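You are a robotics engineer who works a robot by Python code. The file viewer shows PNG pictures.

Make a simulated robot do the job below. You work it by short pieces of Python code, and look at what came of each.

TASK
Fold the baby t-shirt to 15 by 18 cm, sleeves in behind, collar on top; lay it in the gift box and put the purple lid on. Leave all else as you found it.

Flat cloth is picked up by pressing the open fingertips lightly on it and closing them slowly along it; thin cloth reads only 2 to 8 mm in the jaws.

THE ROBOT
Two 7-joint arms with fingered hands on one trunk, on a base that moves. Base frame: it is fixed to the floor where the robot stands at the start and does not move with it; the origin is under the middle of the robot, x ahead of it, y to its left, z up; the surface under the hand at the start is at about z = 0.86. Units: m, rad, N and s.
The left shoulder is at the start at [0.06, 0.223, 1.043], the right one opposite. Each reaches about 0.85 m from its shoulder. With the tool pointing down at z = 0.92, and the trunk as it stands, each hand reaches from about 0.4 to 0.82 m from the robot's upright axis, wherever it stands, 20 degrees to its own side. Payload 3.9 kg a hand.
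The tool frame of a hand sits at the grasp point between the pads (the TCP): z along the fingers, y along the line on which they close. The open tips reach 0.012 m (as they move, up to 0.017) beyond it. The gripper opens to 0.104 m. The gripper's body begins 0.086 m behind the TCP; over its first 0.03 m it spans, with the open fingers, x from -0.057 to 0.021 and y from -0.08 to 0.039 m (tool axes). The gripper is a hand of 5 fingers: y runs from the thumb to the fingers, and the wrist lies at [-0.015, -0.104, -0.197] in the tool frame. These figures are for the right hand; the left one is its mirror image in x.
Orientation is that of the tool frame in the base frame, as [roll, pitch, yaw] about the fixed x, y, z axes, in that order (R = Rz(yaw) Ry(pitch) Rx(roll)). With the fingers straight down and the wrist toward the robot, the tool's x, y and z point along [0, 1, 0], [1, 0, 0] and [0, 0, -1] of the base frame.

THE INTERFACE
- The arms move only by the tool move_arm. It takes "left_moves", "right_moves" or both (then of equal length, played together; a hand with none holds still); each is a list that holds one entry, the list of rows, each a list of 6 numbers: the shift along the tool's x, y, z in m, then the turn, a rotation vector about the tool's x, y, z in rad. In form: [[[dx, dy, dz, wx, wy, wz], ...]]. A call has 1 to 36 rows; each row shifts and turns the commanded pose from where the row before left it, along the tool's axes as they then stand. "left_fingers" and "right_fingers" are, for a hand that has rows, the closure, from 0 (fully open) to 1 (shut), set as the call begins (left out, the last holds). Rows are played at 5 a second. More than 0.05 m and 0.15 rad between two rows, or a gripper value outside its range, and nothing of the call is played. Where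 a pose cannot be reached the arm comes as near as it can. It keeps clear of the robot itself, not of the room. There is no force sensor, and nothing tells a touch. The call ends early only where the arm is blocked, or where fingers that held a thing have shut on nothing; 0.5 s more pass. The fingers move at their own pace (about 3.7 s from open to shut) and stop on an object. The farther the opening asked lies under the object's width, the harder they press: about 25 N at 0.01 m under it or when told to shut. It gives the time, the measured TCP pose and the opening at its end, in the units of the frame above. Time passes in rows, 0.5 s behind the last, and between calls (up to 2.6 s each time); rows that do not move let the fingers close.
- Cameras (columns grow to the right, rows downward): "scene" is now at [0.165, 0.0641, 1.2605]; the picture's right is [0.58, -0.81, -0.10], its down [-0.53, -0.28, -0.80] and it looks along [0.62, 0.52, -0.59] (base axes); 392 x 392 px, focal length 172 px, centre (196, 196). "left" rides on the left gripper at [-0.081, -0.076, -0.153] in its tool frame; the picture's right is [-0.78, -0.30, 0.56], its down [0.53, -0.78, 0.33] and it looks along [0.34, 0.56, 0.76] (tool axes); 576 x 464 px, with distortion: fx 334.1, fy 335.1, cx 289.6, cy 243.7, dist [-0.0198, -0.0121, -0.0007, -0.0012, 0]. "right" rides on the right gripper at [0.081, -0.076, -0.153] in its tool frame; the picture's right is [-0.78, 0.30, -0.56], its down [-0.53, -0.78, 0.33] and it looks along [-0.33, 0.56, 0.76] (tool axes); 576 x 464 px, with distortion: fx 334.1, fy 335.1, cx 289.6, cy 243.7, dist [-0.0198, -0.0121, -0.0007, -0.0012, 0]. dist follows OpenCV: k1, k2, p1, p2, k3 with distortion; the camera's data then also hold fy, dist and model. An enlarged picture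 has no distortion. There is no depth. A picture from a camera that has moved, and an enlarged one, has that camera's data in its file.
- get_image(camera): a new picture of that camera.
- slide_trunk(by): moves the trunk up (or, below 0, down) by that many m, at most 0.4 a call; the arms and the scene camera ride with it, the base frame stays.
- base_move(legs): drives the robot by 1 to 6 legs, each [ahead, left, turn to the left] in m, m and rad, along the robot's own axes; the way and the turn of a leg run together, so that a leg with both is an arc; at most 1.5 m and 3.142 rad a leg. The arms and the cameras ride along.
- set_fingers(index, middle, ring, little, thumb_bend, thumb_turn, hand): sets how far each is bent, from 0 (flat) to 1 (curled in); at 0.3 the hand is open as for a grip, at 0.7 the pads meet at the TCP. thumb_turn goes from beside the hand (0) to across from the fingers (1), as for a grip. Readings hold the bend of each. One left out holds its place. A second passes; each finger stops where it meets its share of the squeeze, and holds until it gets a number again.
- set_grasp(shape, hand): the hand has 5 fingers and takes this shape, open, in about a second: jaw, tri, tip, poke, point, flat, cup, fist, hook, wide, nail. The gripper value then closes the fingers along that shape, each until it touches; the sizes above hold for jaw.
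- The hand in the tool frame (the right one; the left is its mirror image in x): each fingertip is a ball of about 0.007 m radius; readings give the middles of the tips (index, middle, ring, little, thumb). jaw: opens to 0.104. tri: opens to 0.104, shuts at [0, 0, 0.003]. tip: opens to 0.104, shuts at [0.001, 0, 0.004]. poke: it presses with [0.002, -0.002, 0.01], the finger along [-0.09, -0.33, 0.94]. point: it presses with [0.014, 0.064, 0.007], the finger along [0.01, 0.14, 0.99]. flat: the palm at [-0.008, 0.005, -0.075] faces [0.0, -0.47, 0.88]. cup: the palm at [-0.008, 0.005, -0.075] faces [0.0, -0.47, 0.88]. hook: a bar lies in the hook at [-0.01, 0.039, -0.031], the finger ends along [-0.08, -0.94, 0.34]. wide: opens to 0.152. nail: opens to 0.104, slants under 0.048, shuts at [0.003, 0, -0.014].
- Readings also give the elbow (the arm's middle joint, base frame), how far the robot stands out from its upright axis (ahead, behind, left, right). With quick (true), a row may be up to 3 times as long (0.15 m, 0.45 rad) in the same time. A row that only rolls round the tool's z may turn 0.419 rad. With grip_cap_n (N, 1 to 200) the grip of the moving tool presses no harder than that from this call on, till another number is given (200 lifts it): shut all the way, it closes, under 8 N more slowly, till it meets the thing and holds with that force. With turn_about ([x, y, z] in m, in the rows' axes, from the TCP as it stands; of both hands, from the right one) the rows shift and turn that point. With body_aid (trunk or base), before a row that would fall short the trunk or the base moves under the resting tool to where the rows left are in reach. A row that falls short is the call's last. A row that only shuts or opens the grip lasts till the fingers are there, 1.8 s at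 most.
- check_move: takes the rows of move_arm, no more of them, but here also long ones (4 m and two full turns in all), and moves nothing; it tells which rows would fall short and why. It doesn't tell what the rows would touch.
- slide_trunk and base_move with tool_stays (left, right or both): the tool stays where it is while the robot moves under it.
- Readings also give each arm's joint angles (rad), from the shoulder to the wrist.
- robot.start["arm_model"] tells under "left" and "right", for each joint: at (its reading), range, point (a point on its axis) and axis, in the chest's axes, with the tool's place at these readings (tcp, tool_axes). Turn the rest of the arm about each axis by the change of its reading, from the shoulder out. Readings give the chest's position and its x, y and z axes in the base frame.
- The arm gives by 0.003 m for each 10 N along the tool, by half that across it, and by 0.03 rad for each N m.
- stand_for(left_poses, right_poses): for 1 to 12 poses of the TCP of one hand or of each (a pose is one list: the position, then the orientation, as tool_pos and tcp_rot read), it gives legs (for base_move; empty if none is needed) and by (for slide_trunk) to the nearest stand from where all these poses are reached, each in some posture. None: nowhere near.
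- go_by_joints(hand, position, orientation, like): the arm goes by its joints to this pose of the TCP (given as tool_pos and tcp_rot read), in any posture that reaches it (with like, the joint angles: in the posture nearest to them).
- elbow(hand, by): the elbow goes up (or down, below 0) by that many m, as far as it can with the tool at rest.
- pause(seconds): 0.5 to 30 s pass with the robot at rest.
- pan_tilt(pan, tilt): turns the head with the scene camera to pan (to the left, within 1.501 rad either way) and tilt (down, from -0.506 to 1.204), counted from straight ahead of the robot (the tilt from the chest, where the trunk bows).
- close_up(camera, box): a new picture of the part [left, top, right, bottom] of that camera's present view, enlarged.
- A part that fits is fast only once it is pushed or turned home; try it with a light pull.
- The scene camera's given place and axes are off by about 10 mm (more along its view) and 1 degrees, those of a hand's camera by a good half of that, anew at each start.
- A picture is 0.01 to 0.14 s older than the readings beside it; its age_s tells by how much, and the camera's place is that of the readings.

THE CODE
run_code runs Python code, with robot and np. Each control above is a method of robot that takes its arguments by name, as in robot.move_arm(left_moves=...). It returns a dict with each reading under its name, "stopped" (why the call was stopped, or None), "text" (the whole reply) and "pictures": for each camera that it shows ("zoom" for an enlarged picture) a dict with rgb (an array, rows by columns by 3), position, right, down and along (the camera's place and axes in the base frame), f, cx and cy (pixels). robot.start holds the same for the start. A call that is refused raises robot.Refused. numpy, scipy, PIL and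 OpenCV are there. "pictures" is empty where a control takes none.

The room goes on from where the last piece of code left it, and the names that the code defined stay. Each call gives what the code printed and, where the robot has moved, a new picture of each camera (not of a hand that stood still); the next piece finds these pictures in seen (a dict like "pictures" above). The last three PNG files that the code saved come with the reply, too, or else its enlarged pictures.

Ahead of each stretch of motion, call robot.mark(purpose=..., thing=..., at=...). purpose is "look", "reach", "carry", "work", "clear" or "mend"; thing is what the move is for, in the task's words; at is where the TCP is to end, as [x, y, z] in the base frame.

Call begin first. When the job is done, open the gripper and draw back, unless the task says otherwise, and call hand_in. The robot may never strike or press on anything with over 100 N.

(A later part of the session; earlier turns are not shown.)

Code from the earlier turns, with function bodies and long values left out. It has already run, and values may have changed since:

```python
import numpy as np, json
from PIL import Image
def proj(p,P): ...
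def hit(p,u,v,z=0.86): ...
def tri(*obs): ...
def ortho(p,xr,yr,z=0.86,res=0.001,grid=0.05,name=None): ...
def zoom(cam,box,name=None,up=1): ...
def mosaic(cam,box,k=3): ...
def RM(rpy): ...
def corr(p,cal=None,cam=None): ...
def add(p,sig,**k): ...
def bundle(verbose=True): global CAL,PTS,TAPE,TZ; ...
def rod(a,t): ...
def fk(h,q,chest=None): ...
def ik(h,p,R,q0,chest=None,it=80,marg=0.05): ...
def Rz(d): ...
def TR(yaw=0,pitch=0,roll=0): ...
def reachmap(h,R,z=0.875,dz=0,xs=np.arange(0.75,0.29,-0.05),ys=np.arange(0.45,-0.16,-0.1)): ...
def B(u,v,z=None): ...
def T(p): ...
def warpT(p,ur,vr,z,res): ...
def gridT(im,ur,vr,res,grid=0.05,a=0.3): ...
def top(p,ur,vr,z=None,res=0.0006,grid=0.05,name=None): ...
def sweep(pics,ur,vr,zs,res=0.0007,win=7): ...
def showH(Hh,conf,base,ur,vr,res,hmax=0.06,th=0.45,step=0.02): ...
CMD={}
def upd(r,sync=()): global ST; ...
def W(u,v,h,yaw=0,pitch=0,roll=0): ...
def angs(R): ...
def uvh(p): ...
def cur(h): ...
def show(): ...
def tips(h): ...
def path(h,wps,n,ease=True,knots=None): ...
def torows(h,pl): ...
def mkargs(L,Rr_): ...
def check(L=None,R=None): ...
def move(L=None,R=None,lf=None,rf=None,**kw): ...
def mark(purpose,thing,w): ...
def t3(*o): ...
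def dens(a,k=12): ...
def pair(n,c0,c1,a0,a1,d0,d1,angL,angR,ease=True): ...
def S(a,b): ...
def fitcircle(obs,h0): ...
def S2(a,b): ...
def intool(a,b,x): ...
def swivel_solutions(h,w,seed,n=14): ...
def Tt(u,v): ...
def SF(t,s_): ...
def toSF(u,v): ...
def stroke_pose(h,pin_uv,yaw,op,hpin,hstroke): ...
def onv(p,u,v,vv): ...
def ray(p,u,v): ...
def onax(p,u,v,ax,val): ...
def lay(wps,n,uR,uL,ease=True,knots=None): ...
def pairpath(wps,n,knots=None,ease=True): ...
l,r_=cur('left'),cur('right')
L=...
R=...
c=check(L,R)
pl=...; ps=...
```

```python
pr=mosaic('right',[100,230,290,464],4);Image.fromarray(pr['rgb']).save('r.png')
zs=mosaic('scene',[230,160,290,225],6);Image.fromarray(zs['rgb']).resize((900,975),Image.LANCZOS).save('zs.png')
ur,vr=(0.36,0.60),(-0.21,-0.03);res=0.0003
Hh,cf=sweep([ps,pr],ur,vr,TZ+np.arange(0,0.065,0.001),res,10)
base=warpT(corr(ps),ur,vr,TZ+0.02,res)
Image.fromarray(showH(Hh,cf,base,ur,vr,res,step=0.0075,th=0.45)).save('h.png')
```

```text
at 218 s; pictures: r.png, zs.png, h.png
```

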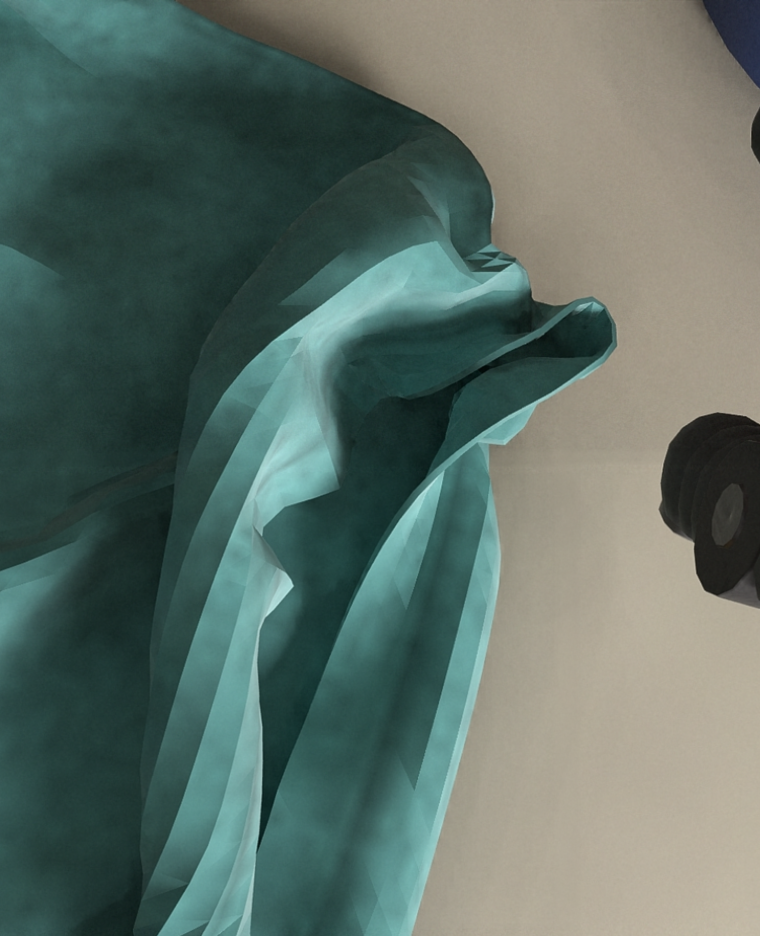

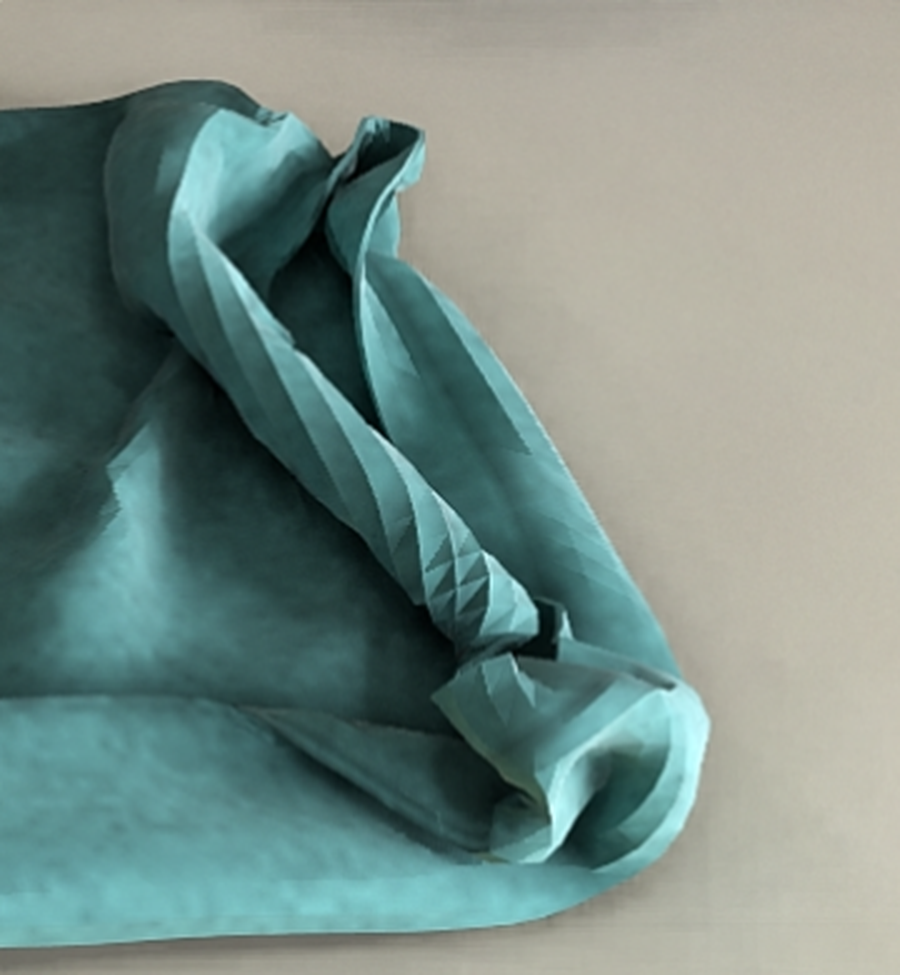

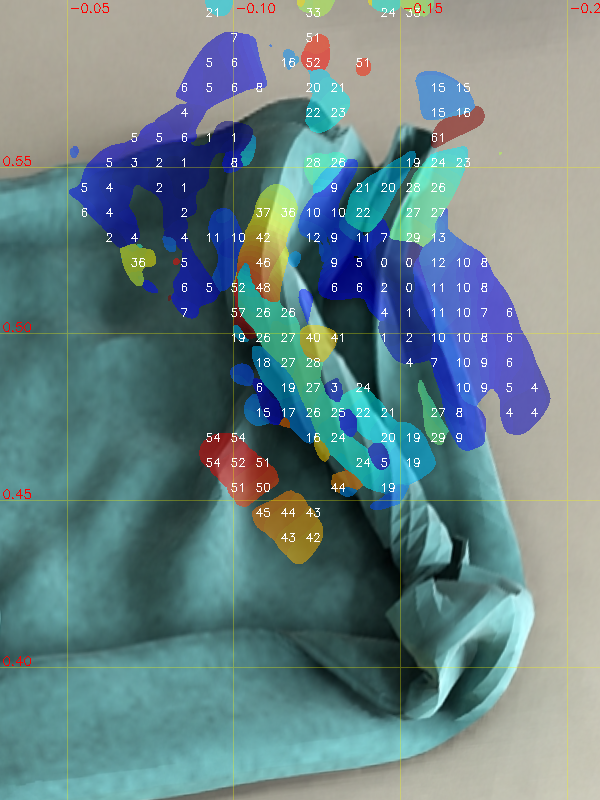

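```python
a=1/2.5
print('crest',t3((zs,378*a,118*a),(pr,595,300)),'front corner',t3((zs,425*a,132*a),(pr,616,345)),'front edge',t3((zs,362*a,268*a),(pr,442,468)),'S bump',t3((zs,287*a,114*a),(pr,522,265)),'billow end',t3((zs,218*a,110*a),(pr,440,242)))
print('cuff top',t3((ps,352,323),(pl,343*3,(360-200)*3)),'cuff low',t3((ps,508,303),(pl,399*3,(281-200)*3)),'root top',t3((ps,329,229),(pl,288*3,(313-200)*3)),'armpit',t3((ps,510,243),(pl,367*3,(247-200)*3)))
ur,vr=(0.36,0.58),(-0.06,0.13);res=0.0003
Hh,cf=sweep([ps,pl],ur,vr,TZ+np.arange(0,0.04,0.001),res,10)
base=warpT(corr(ps),ur,vr,TZ+0.01,res)
Image.fromarray(showH(Hh,cf,base,ur,vr,res,hmax=0.03,step=0.0075,th=0.45)).save('h.png')
zl=zoom('left',[280,230,440,380],'zl.png',1.6)
```

```text
crest (array([ 0.5672, -0.1543,  0.0161]), [0.0004, 0.0004]) front corner (array([ 0.5614, -0.1625,  0.0181]), [0.0004, 0.0004]) front edge (array([ 0.5219, -0.1464,  0.0165]), [0.0004, 0.0004]) S bump (array([ 0.5605, -0.1355,  0.0211]), [0.0015, 0.0015]) billow end (array([ 0.5491, -0.1189,  0.0301]), [0.0011, 0.0011])
cuff top (array([0.4852, 0.07  , 0.006 ]), [0.0009, 0.0009]) cuff low (array([ 0.5037, -0.0037,  0.0088]), [0.001, 0.001]) root top (array([0.5533, 0.0936, 0.004 ]), [0.0002, 0.0002]) armpit (array([ 0.5437, -0.0022,  0.0118]), [0.0001, 0.0001])
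at 218 s; pictures: h.png, zl.png
```

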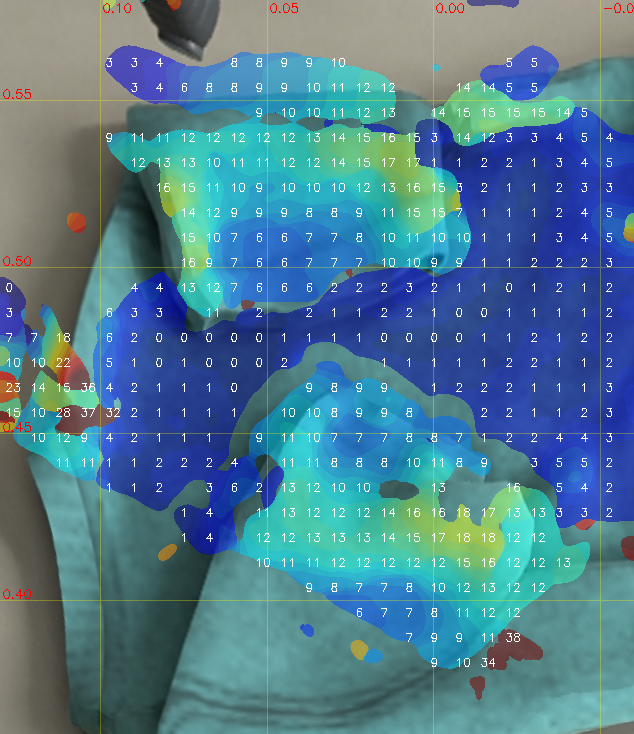

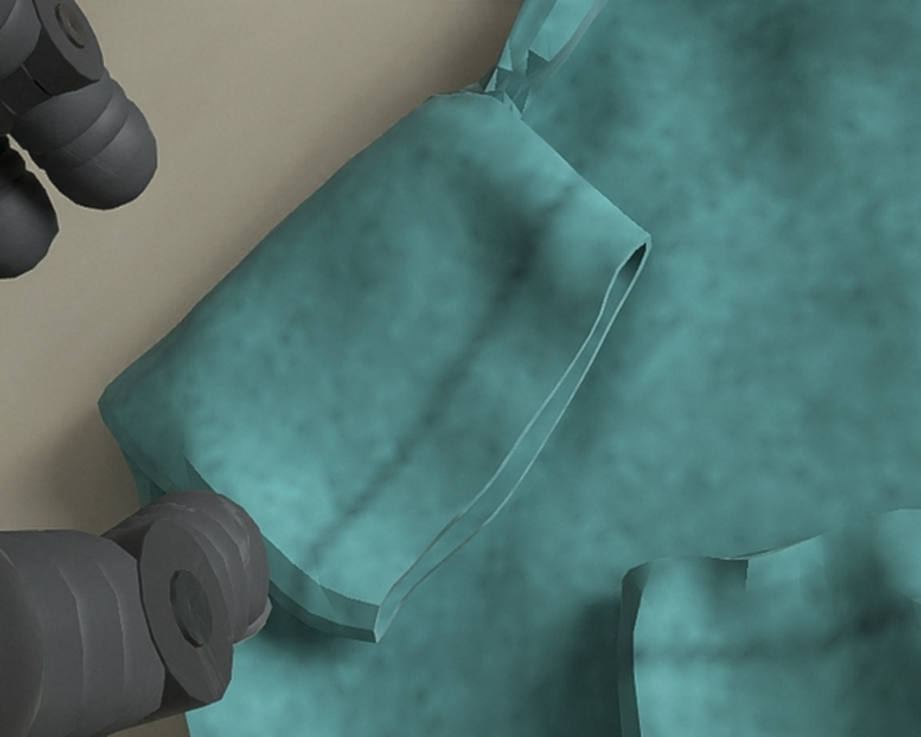

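```python
gl=[0.499,0.068,0.016,-5,0,0];gr=[0.556,-0.155,0.0165,-10,0,0]
L=path('left',[[0.498,0.066,0.06,-7,0,0],gl],8);R=path('right',[[0.554,-0.155,0.062,-6,0,0],gr],8)
sv=dict(CMD)
L2=np.vstack([L,[[0.497,0.068,0.06,-5,0,0],[0.48,0.065,0.09,-5,0,0],[0.44,0.06,0.08,-5,0,0],[0.41,0.055,0.055,-5,0,0],[0.39,0.052,0.03,-5,0,0]]])
R2=np.vstack([R,[[0.563,-0.195,0.035,-5,0,0],[0.55,-0.208,0.06,0,0,0],[0.52,-0.21,0.065,5,0,0],[0.495,-0.21,0.045,5,0,0],[0.48,-0.21,0.025,5,0,0]]])
c=check(L2,R2)
if 'every row is in reach' in c['text']:
    mark('reach','baby t-shirt',gl);r=move(L,R,lf=0.66,rf=0.67)
    print(tips('left').round(3),tips('right').round(3))
    zr=zoom('right',[200,230,380,375],'zr.png',1.5);zl=zoom('left',[220,230,400,375],'zl.png',1.5)
```

```text
every row is in reach
left fingertips at the last pose, as now bent (base frame): [[0.396, 0.128, 0.889], [0.394, 0.145, 0.889], [0.393, 0.161, 0.893], [0.393, 0.176, 0.905], [0.344, 0.127, 0.89]]
right fingertips at the last pose, as now bent (base frame): [[0.536, -0.093, 0.883], [0.541, -0.109, 0.883], [0.546, -0.126, 0.887], [0.552, -0.138, 0.899], [0.489, -0.114, 0.884]]
left uvh [0.4982 0.0672 0.0162] ang [-5.1 -0.1  0.1] err [-0.8 -0.8  0.2] w 0.0354 jaw q [2.307, 0.518, -2.162, 1.894, 1.264, -0.953, 1.415] elbow [0.26  0.341 0.326]
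right uvh [ 0.5564 -0.1546  0.0166] ang [-10.   -0.2   0.2] err [0.4 0.4 0.1] w 0.0355 jaw q [2.238, 0.459, -2.145, 1.662, 1.311, -1.054, 1.477] elbow [ 0.278 -0.384  0.312]
stopped None clock 220.6 chest [-0.03  -0.031  0.187]
[[0.522 0.058 0.012]
 [0.524 0.076 0.012]
 [0.526 0.092 0.016]
 [0.53  0.107 0.028]
 [0.472 0.07  0.013]] [[ 0.583 -0.153  0.013]
 [ 0.579 -0.17   0.013]
 [ 0.576 -0.187  0.017]
 [ 0.576 -0.201  0.028]
 [ 0.531 -0.15   0.014]]
at 222 s; pictures: scene, right, left, zr.png, zl.png
```

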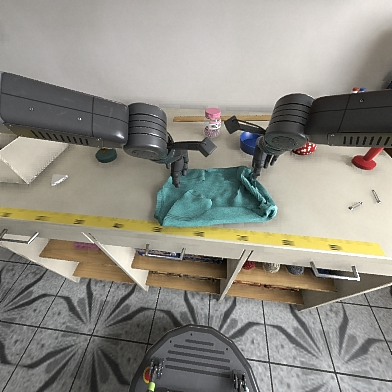

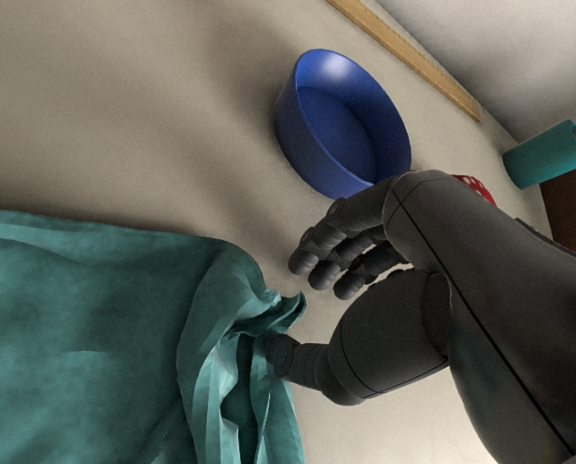

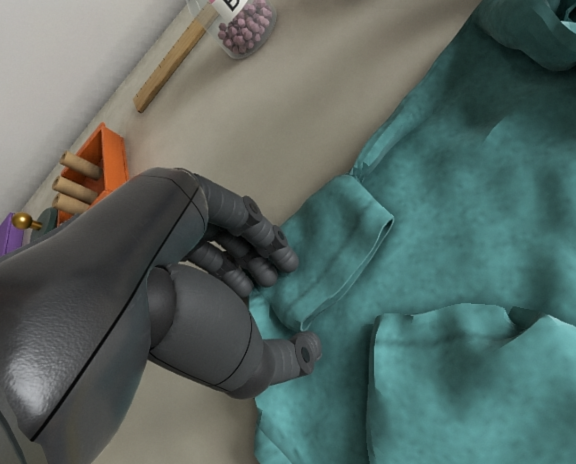

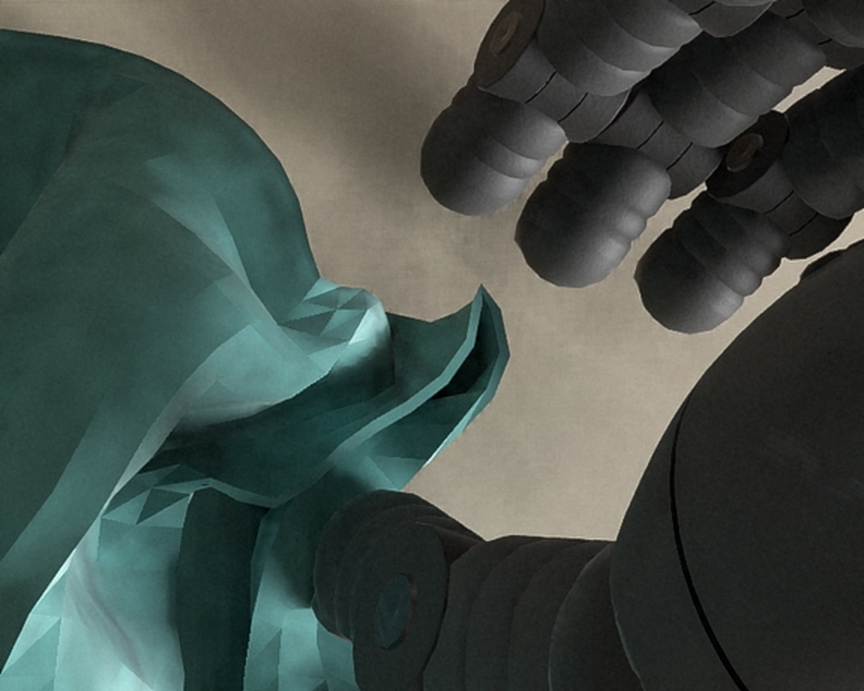

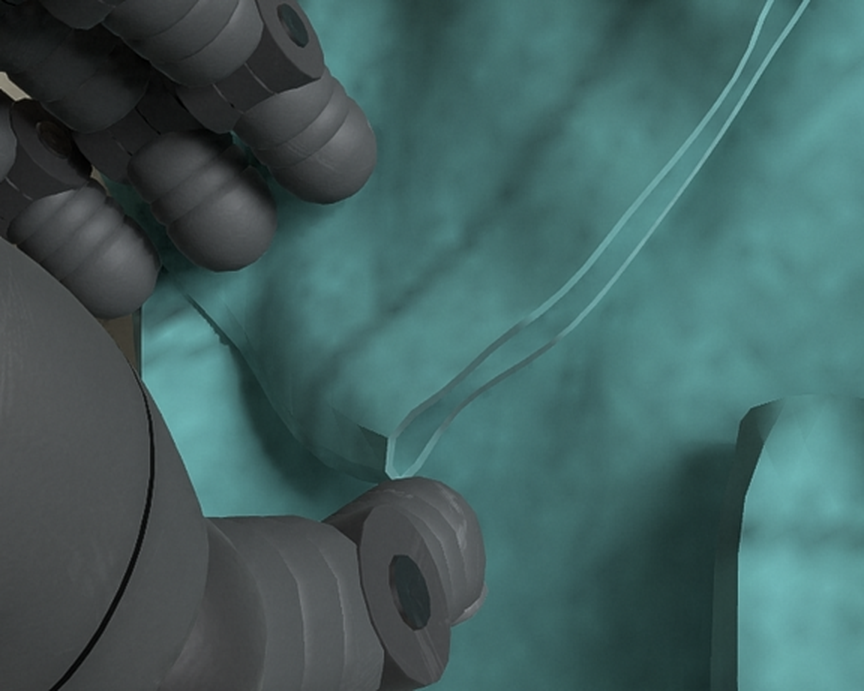

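```python
l,r_=cur('left'),cur('right')
L=np.vstack([np.tile(l,(8,1)),path('left',[[0.498,0.068,0.04,-5,0,0],[0.494,0.067,0.066,-5,0,0],[0.484,0.065,0.085,-5,0,0]],8,knots=[0,0.38,0.72,1])])
R=np.vstack([np.tile(r_,(8,1)),path('right',[[0.56,-0.175,0.03,-8,0,0],[0.557,-0.197,0.047,-4,0,0],[0.54,-0.208,0.062,0,0,0]],8,knots=[0,0.38,0.72,1])])
mark('work','baby t-shirt',[0.39,0.052,0.03]);r=move(L,R,lf=1,rf=1)
ps=mosaic('scene',[120,130,300,240],6);Image.fromarray(ps['rgb']).save('s.png')
```

```text
left uvh [0.4832 0.0641 0.0849] ang [-5.1 -0.1  0.1] err [-0.8 -0.9 -0.1] w 0.0 jaw q [2.431, 0.541, -2.093, 1.897, 1.443, -1.037, 1.306] elbow [0.237 0.346 0.357]
right uvh [ 0.5406 -0.2084  0.0625] ang [-0.1 -0.1  0.4] err [ 0.6 -0.4  0.5] w 0.0 jaw q [2.334, 0.672, -2.129, 1.745, 1.4, -0.993, 1.141] elbow [ 0.234 -0.444  0.321]
stopped None clock 228.4 chest [-0.031 -0.031  0.188]
at 231 s; pictures: scene, right, left, s.png
```

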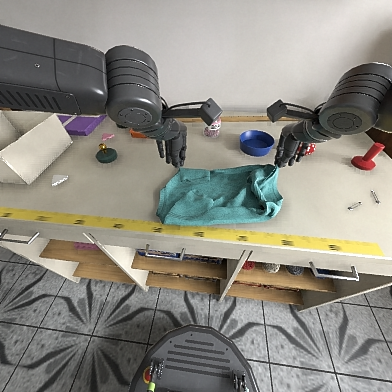

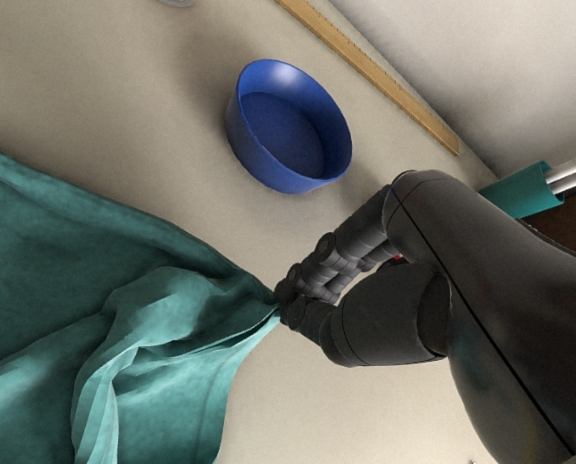

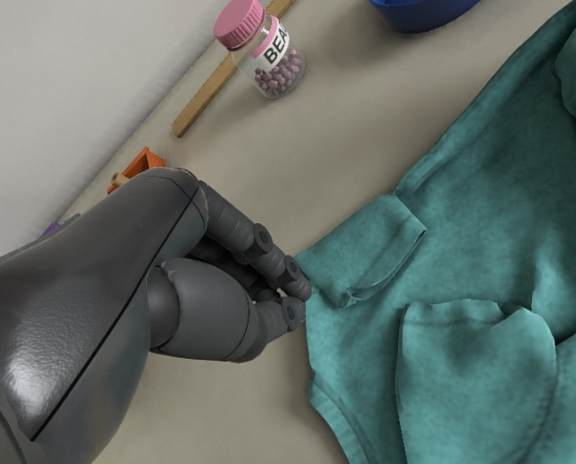

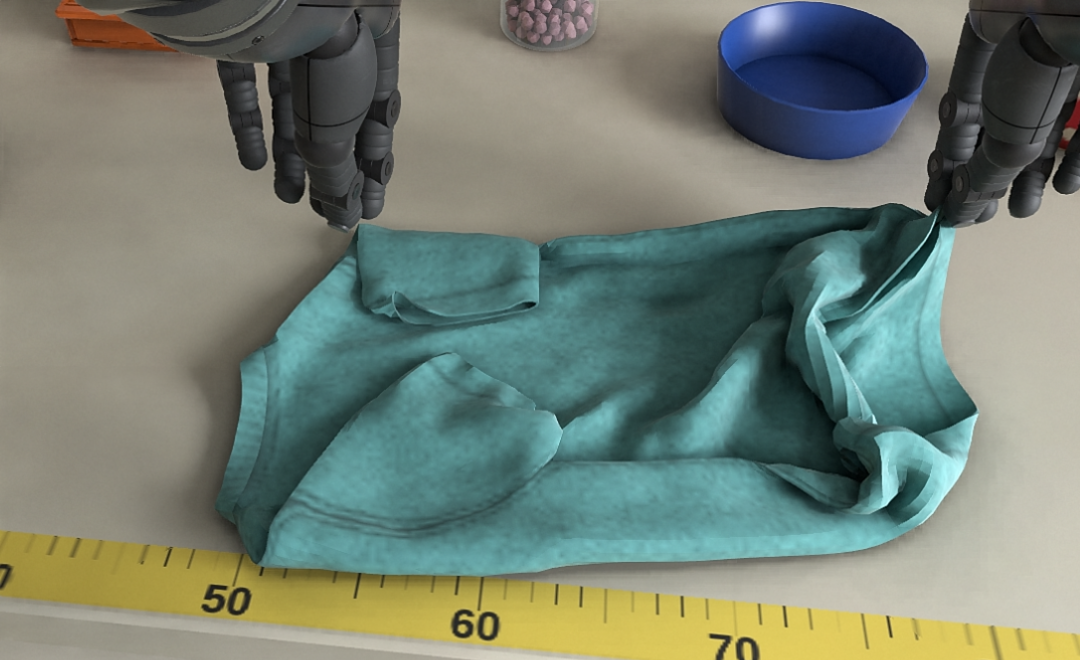

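```python
pl=mosaic('left',[280,170,576,464],3);Image.fromarray(pl['rgb']).save('l.png')
ur,vr=(0.42,0.59),(-0.05,0.12);res=0.00025
Hh,cf=sweep([ps,pl],ur,vr,TZ+np.arange(0,0.04,0.001),res,10)
base=warpT(corr(ps),ur,vr,TZ+0.01,res)
Image.fromarray(np.hstack([showH(Hh,cf,base,ur,vr,res,hmax=0.03,step=0.006,th=0.45),top(pl,ur,vr,z=TZ+0.01,res=res,grid=0.01)])).save('h.png')
Image.fromarray(top(ps,(0.33,0.62),(-0.25,0.15),z=TZ+0.008,res=0.0004,grid=0.05)).save('t.png')
```

```text
at 231 s; pictures: l.png, h.png, t.png
```

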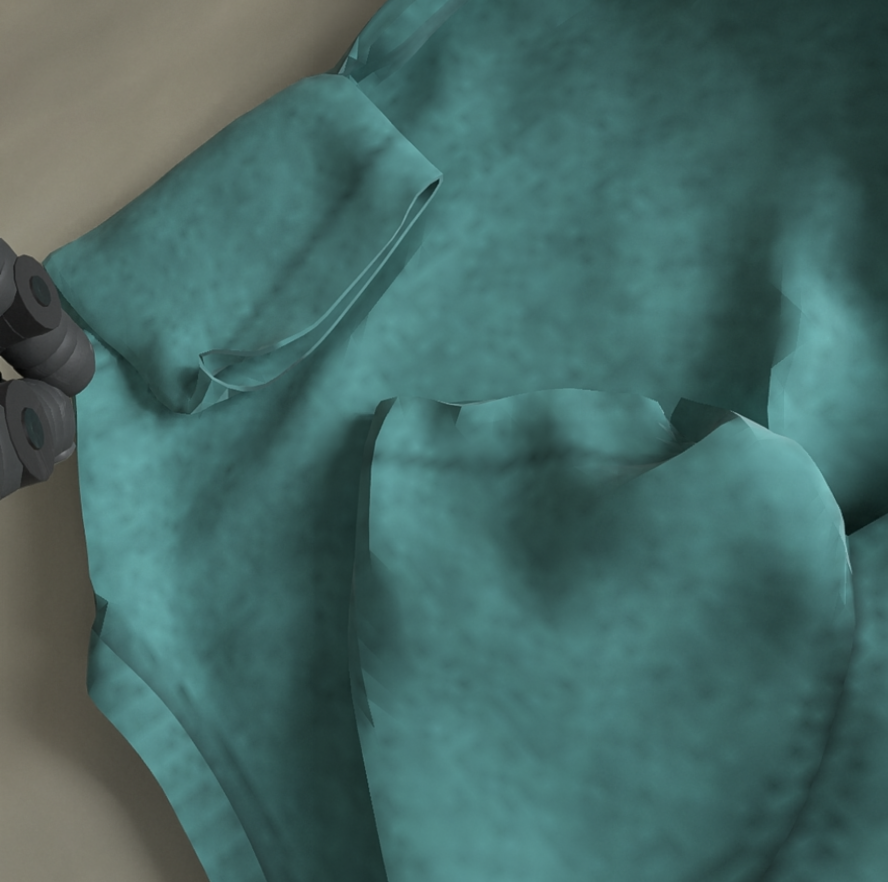

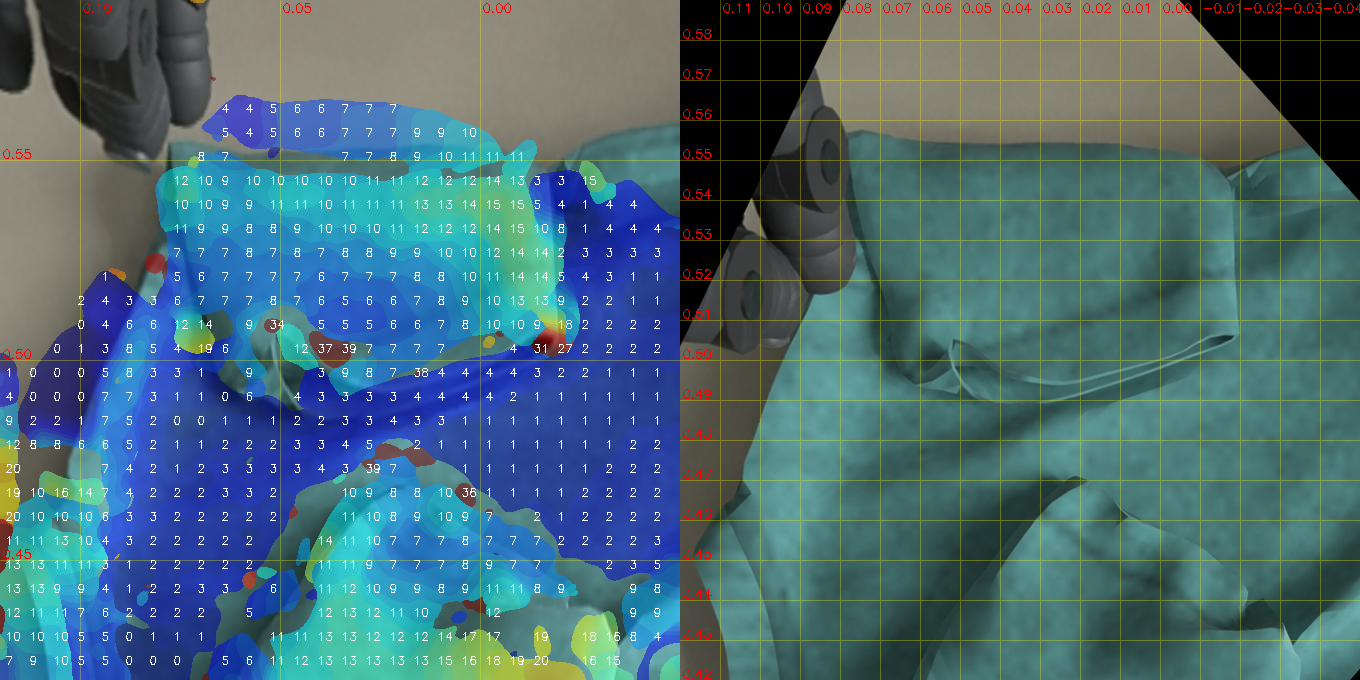

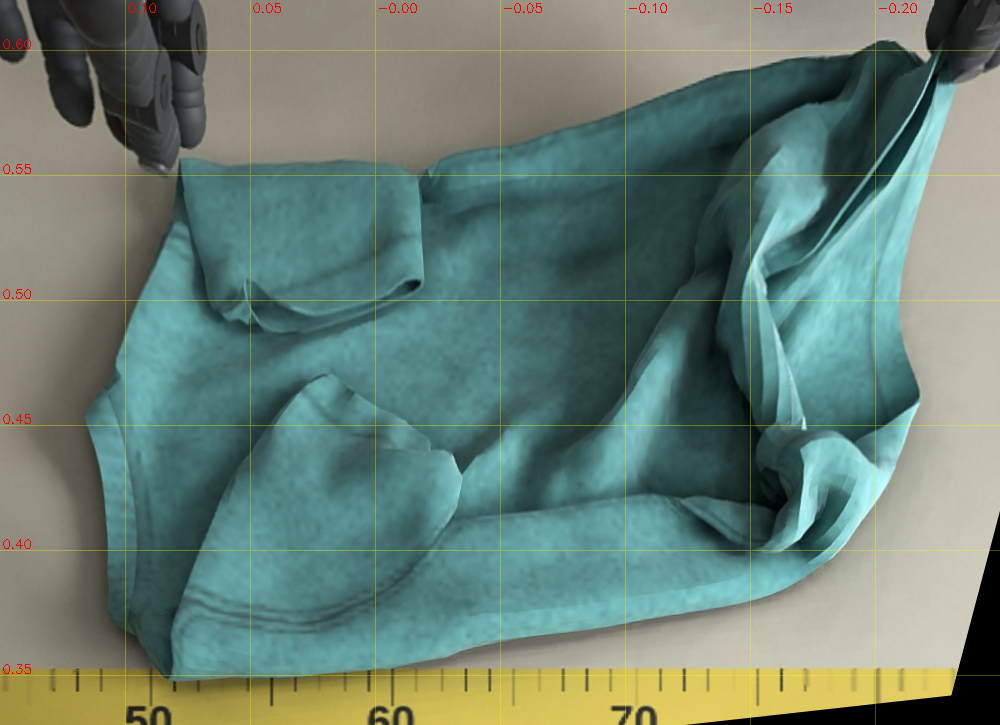

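```python
gl=[0.512,0.059,0.0145,-5,0,0]
L=path('left',[[0.506,0.061,0.062,-5,0,0],[0.512,0.059,0.035,-5,0,0],gl],10,knots=[0,0.4,0.75,1])
mark('mend','baby t-shirt',gl);r=move(L,None,lf=0.51)
zl=zoom('left',[220,220,420,381],'zl.png',1.4)
L=np.vstack([np.tile(gl,(9,1)),path('left',[[0.508,0.059,0.05,-5,0,0]],4)])
r=move(L,None,lf=1)
zl=zoom('left',[220,220,420,381],'zl2.png',1.4)
ps=mosaic('scene',[120,130,300,240],6);Image.fromarray(ps['rgb']).save('s.png')
```

```text
left uvh [0.5113 0.0583 0.0154] ang [-5.1 -0.1  0.1] err [-0.7 -0.7  0.9] w 0.0504 jaw q [2.274, 0.483, -2.149, 1.829, 1.276, -0.946, 1.391] elbow [0.268 0.331 0.322]
right uvh [ 0.5408 -0.2085  0.0623] ang [-0.1 -0.1  0.4] err [ 0.8 -0.5  0.3] w 0.0 jaw q [2.334, 0.672, -2.129, 1.745, 1.4, -0.993, 1.143] elbow [ 0.234 -0.444  0.321]
stopped None clock 233.1 chest [-0.031 -0.031  0.188]
left uvh [0.5075 0.0577 0.0508] ang [-5.1 -0.1  0.1] err [-0.5 -1.3  0.8] w 0.0 jaw q [2.353, 0.492, -2.122, 1.827, 1.379, -0.981, 1.325] elbow [0.256 0.332 0.34 ]
right uvh [ 0.5408 -0.2086  0.0622] ang [-0.1 -0.1  0.4] err [ 0.8 -0.6  0.2] w 0.0 jaw q [2.339, 0.674, -2.126, 1.745, 1.403, -0.997, 1.14] elbow [ 0.234 -0.445  0.32 ]
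stopped None clock 238.2 chest [-0.03  -0.031  0.186]
at 238 s; pictures: scene, left, zl.png, zl2.png, s.png
```

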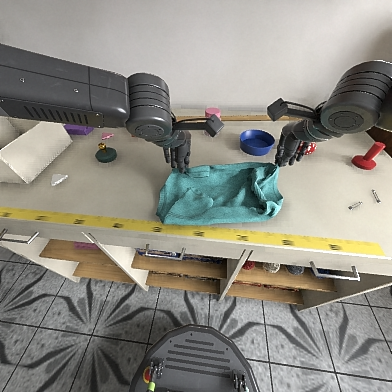

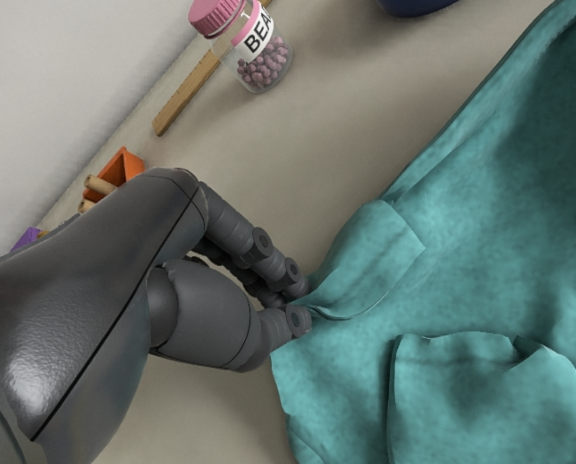

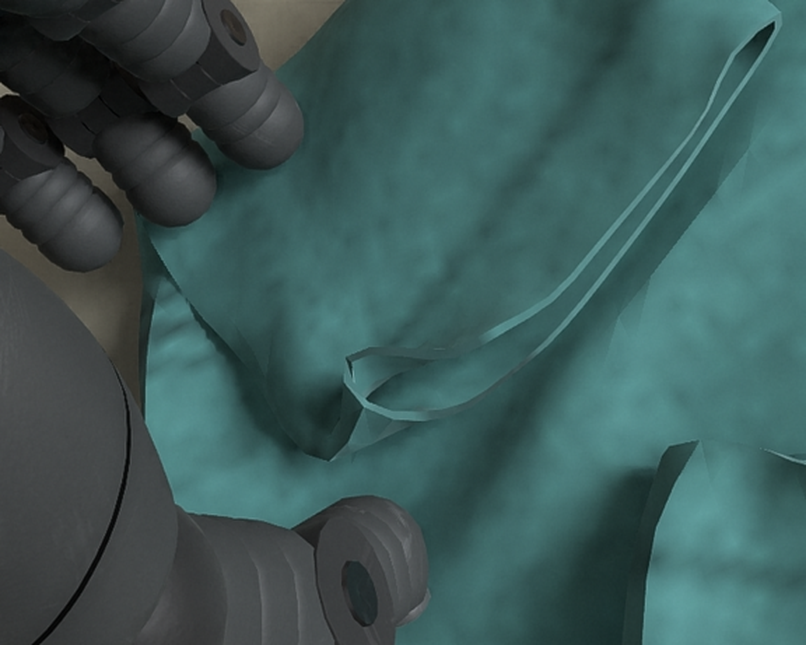

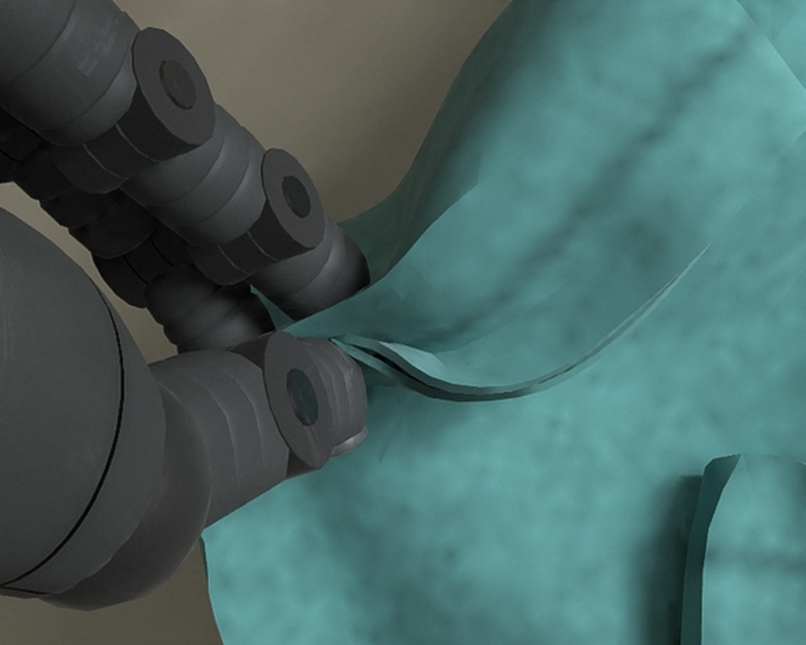

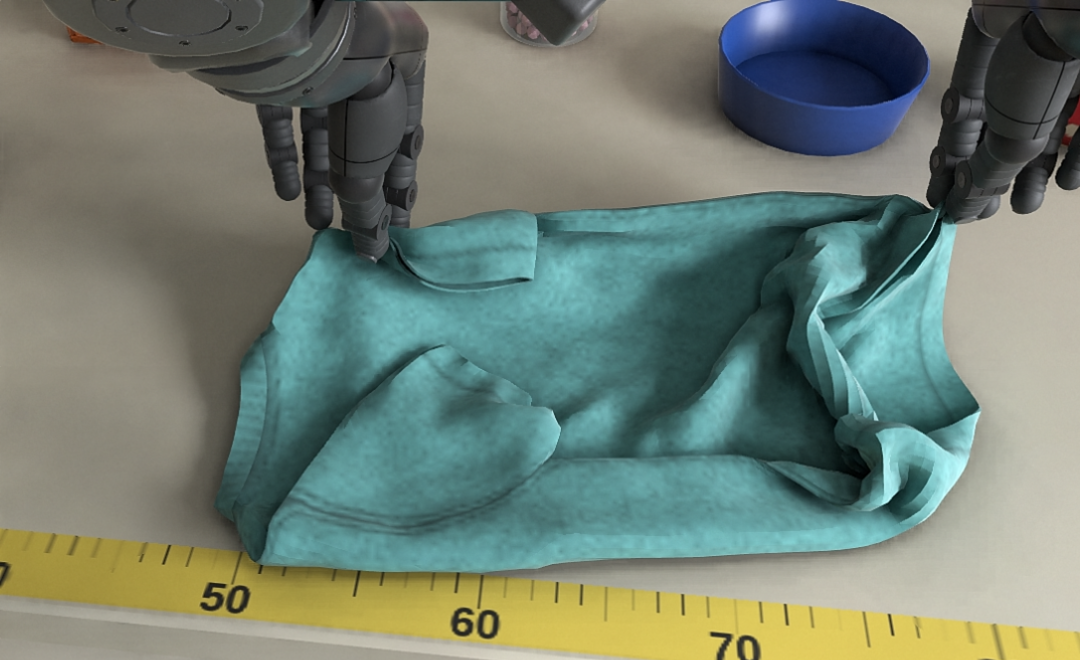

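```python
L=path('left',[[0.488,0.058,0.08,-5,0,0],[0.45,0.054,0.078,-5,-4,0],[0.42,0.05,0.055,-5,-8,0],[0.407,0.048,0.034,-5,-10,0]],12,knots=[0,0.27,0.55,0.8,1])
R=path('right',[[0.532,-0.211,0.066,1,0,0],[0.51,-0.214,0.06,3,4,0],[0.49,-0.217,0.045,5,8,0],[0.479,-0.218,0.028,5,10,0]],12,knots=[0,0.27,0.55,0.8,1])
L[:,4]*=-1
c=check(L,R)
if 'every row is in reach' in c['text']:
    mark('work','baby t-shirt',L[-1]);r=move(L,R)
    ps=mosaic('scene',[120,130,300,240],6);Image.fromarray(ps['rgb']).save('s.png')
    Image.fromarray(top(ps,(0.31,0.60),(-0.25,0.15),z=TZ+0.008,res=0.0004,grid=0.05)).save('t.png')
```

```text
every row is in reach
left fingertips at the last pose, as now bent (base frame): [[0.394, 0.124, 0.893], [0.391, 0.141, 0.893], [0.385, 0.158, 0.896], [0.383, 0.172, 0.909], [0.379, 0.129, 0.892]]
right fingertips at the last pose, as now bent (base frame): [[0.516, -0.106, 0.887], [0.516, -0.123, 0.887], [0.523, -0.141, 0.889], [0.526, -0.154, 0.902], [0.511, -0.115, 0.887]]
left uvh [0.4063 0.0465 0.0346] ang [-5.   9.7  0.1] err [-0.7 -1.5  0.6] w 0.0 jaw q [2.403, 0.525, -2.129, 2.313, 0.984, -1.164, 1.878] elbow [0.244 0.342 0.351]
right uvh [ 0.4793 -0.219   0.0277] ang [ 4.9 10.   0.2] err [ 0.3 -1.  -0.3] w 0.0 jaw q [2.285, 0.906, -2.129, 2.145, 0.935, -0.995, 1.407] elbow [ 0.198 -0.501  0.282]
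stopped None clock 241.5 chest [-0.031 -0.031  0.187]
at 244 s; pictures: scene, right, left, s.png, t.png
```

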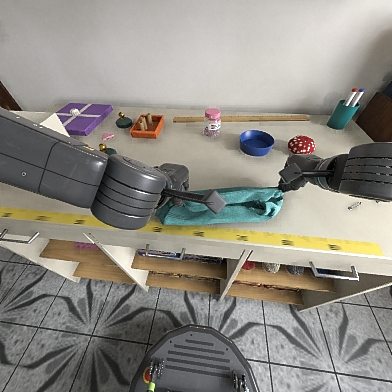

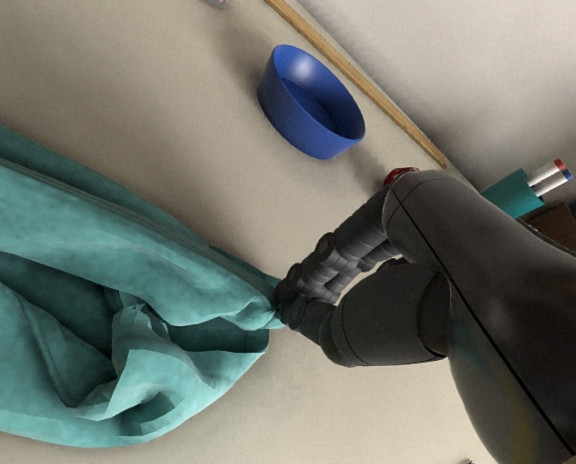

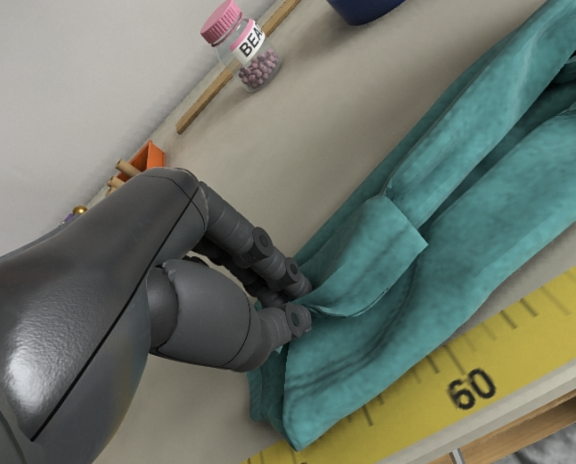

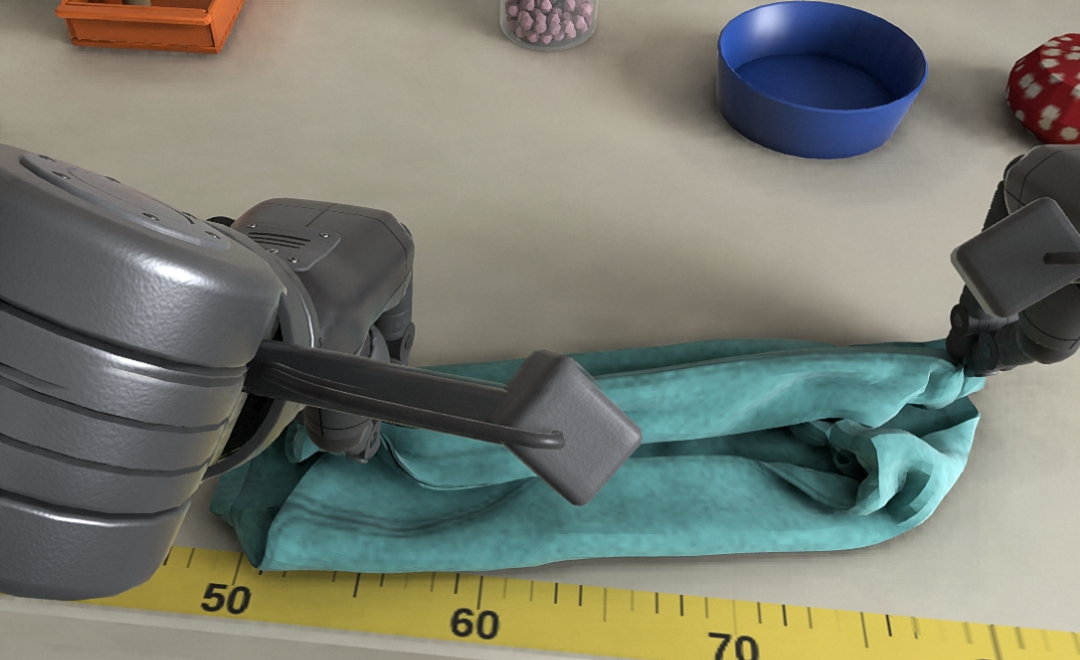

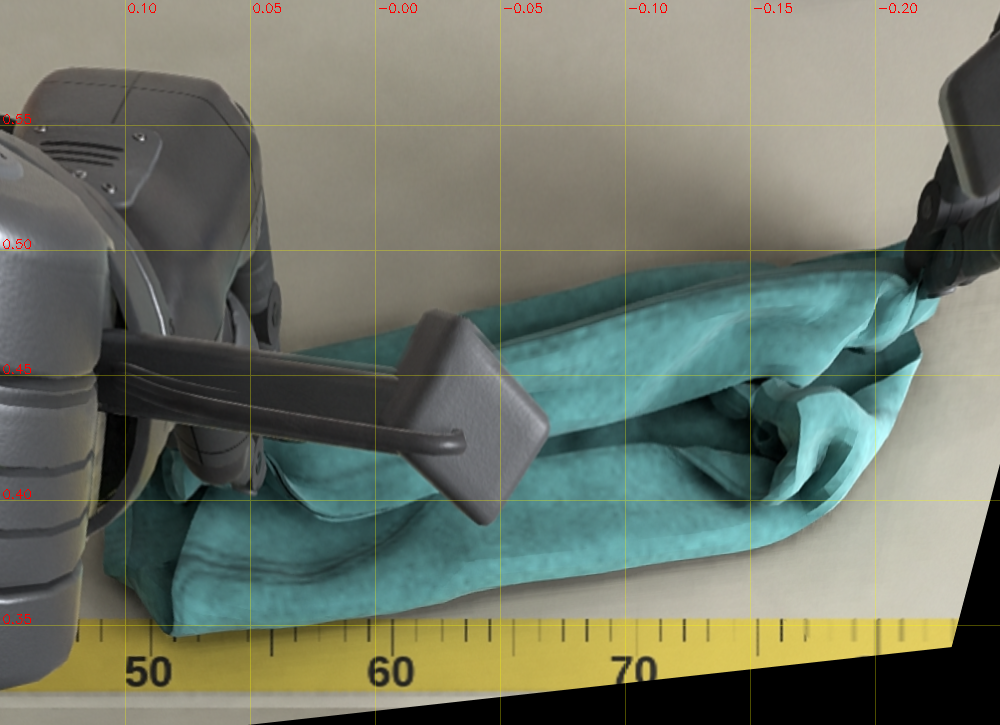

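```python
gl=[0.517,0.06,0.0165,-5,0,0]
L=path('left',[[0.425,0.05,0.055,-5,7,0],[0.465,0.055,0.064,-5,3,0],[0.503,0.059,0.04,-5,0,0],gl],12,knots=[0,0.22,0.5,0.8,1])
R=path('right',[[0.493,-0.217,0.045,5,8,0],[0.52,-0.213,0.058,3,4,0],[0.55,-0.208,0.05,1,0,0],[0.562,-0.205,0.038,0,0,0]],12,knots=[0,0.22,0.5,0.8,1])
c=check(L,R)
if 'every row is in reach' in c['text']:
    mark('mend','baby t-shirt',gl);r=move(L,R)
    L=np.vstack([np.tile(gl,(5,1)),path('left',[[0.517,0.06,0.04,-5,0,0],[0.515,0.062,0.07,-5,0,0]],5)])
    r=move(L,None,lf=0.62)
    ps=mosaic('scene',[120,130,300,240],6);Image.fromarray(ps['rgb']).save('s.png')
    pl=mosaic('left',[270,170,576,464],3);Image.fromarray(pl['rgb']).save('l.png')
    ur,vr=(0.42,0.60),(-0.05,0.12);res=0.00025
    Hh,cf=sweep([ps,pl],ur,vr,TZ+np.arange(0,0.045,0.001),res,10)
    base=warpT(corr(ps),ur,vr,TZ+0.012,res)
    Image.fromarray(np.hstack([showH(Hh,cf,base,ur,vr,res,hmax=0.035,step=0.006,th=0.45),top(pl,ur,vr,z=TZ+0.012,res=res,grid=0.01)])).save('h.png')
```

```text
every row is in reach
left fingertips at the last pose, as now bent (base frame): [[0.499, 0.159, 0.875], [0.496, 0.176, 0.875], [0.49, 0.193, 0.879], [0.49, 0.207, 0.892], [0.483, 0.164, 0.877]]
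right fingertips at the last pose, as now bent (base frame): [[0.594, -0.077, 0.896], [0.593, -0.093, 0.897], [0.599, -0.112, 0.899], [0.603, -0.125, 0.912], [0.589, -0.085, 0.898]]
left uvh [0.5168 0.0592 0.0171] ang [-4.8  0.2 -0.1] err [-0.2 -0.8  0.6] w 0.0 jaw q [2.283, 0.478, -2.161, 1.813, 1.285, -0.93, 1.384] elbow [0.268 0.329 0.325]
right uvh [ 0.5628 -0.2054  0.0381] ang [ 0.2 -0.1  0.1] err [ 0.8 -0.4  0.1] w 0.0 jaw q [2.231, 0.644, -2.087, 1.663, 1.351, -0.977, 1.121] elbow [ 0.252 -0.437  0.3  ]
stopped None clock 250.8 chest [-0.031 -0.031  0.188]
left uvh [0.5148 0.061  0.0705] ang [-4.8  0.2 -0.1] err [-0.2 -1.   0.5] w 0.0406 jaw q [2.379, 0.496, -2.115, 1.792, 1.431, -0.984, 1.269] elbow [0.251 0.333 0.347]
right uvh [ 0.5626 -0.2052  0.0381] ang [ 0.2 -0.1  0.1] err [ 0.6 -0.2  0.1] w 0.0 jaw q [2.234, 0.644, -2.086, 1.665, 1.351, -0.979, 1.121] elbow [ 0.252 -0.437  0.299]
stopped None clock 254.3 chest [-0.03  -0.031  0.187]
at 254 s; pictures: scene, right, left, s.png, l.png, h.png
```

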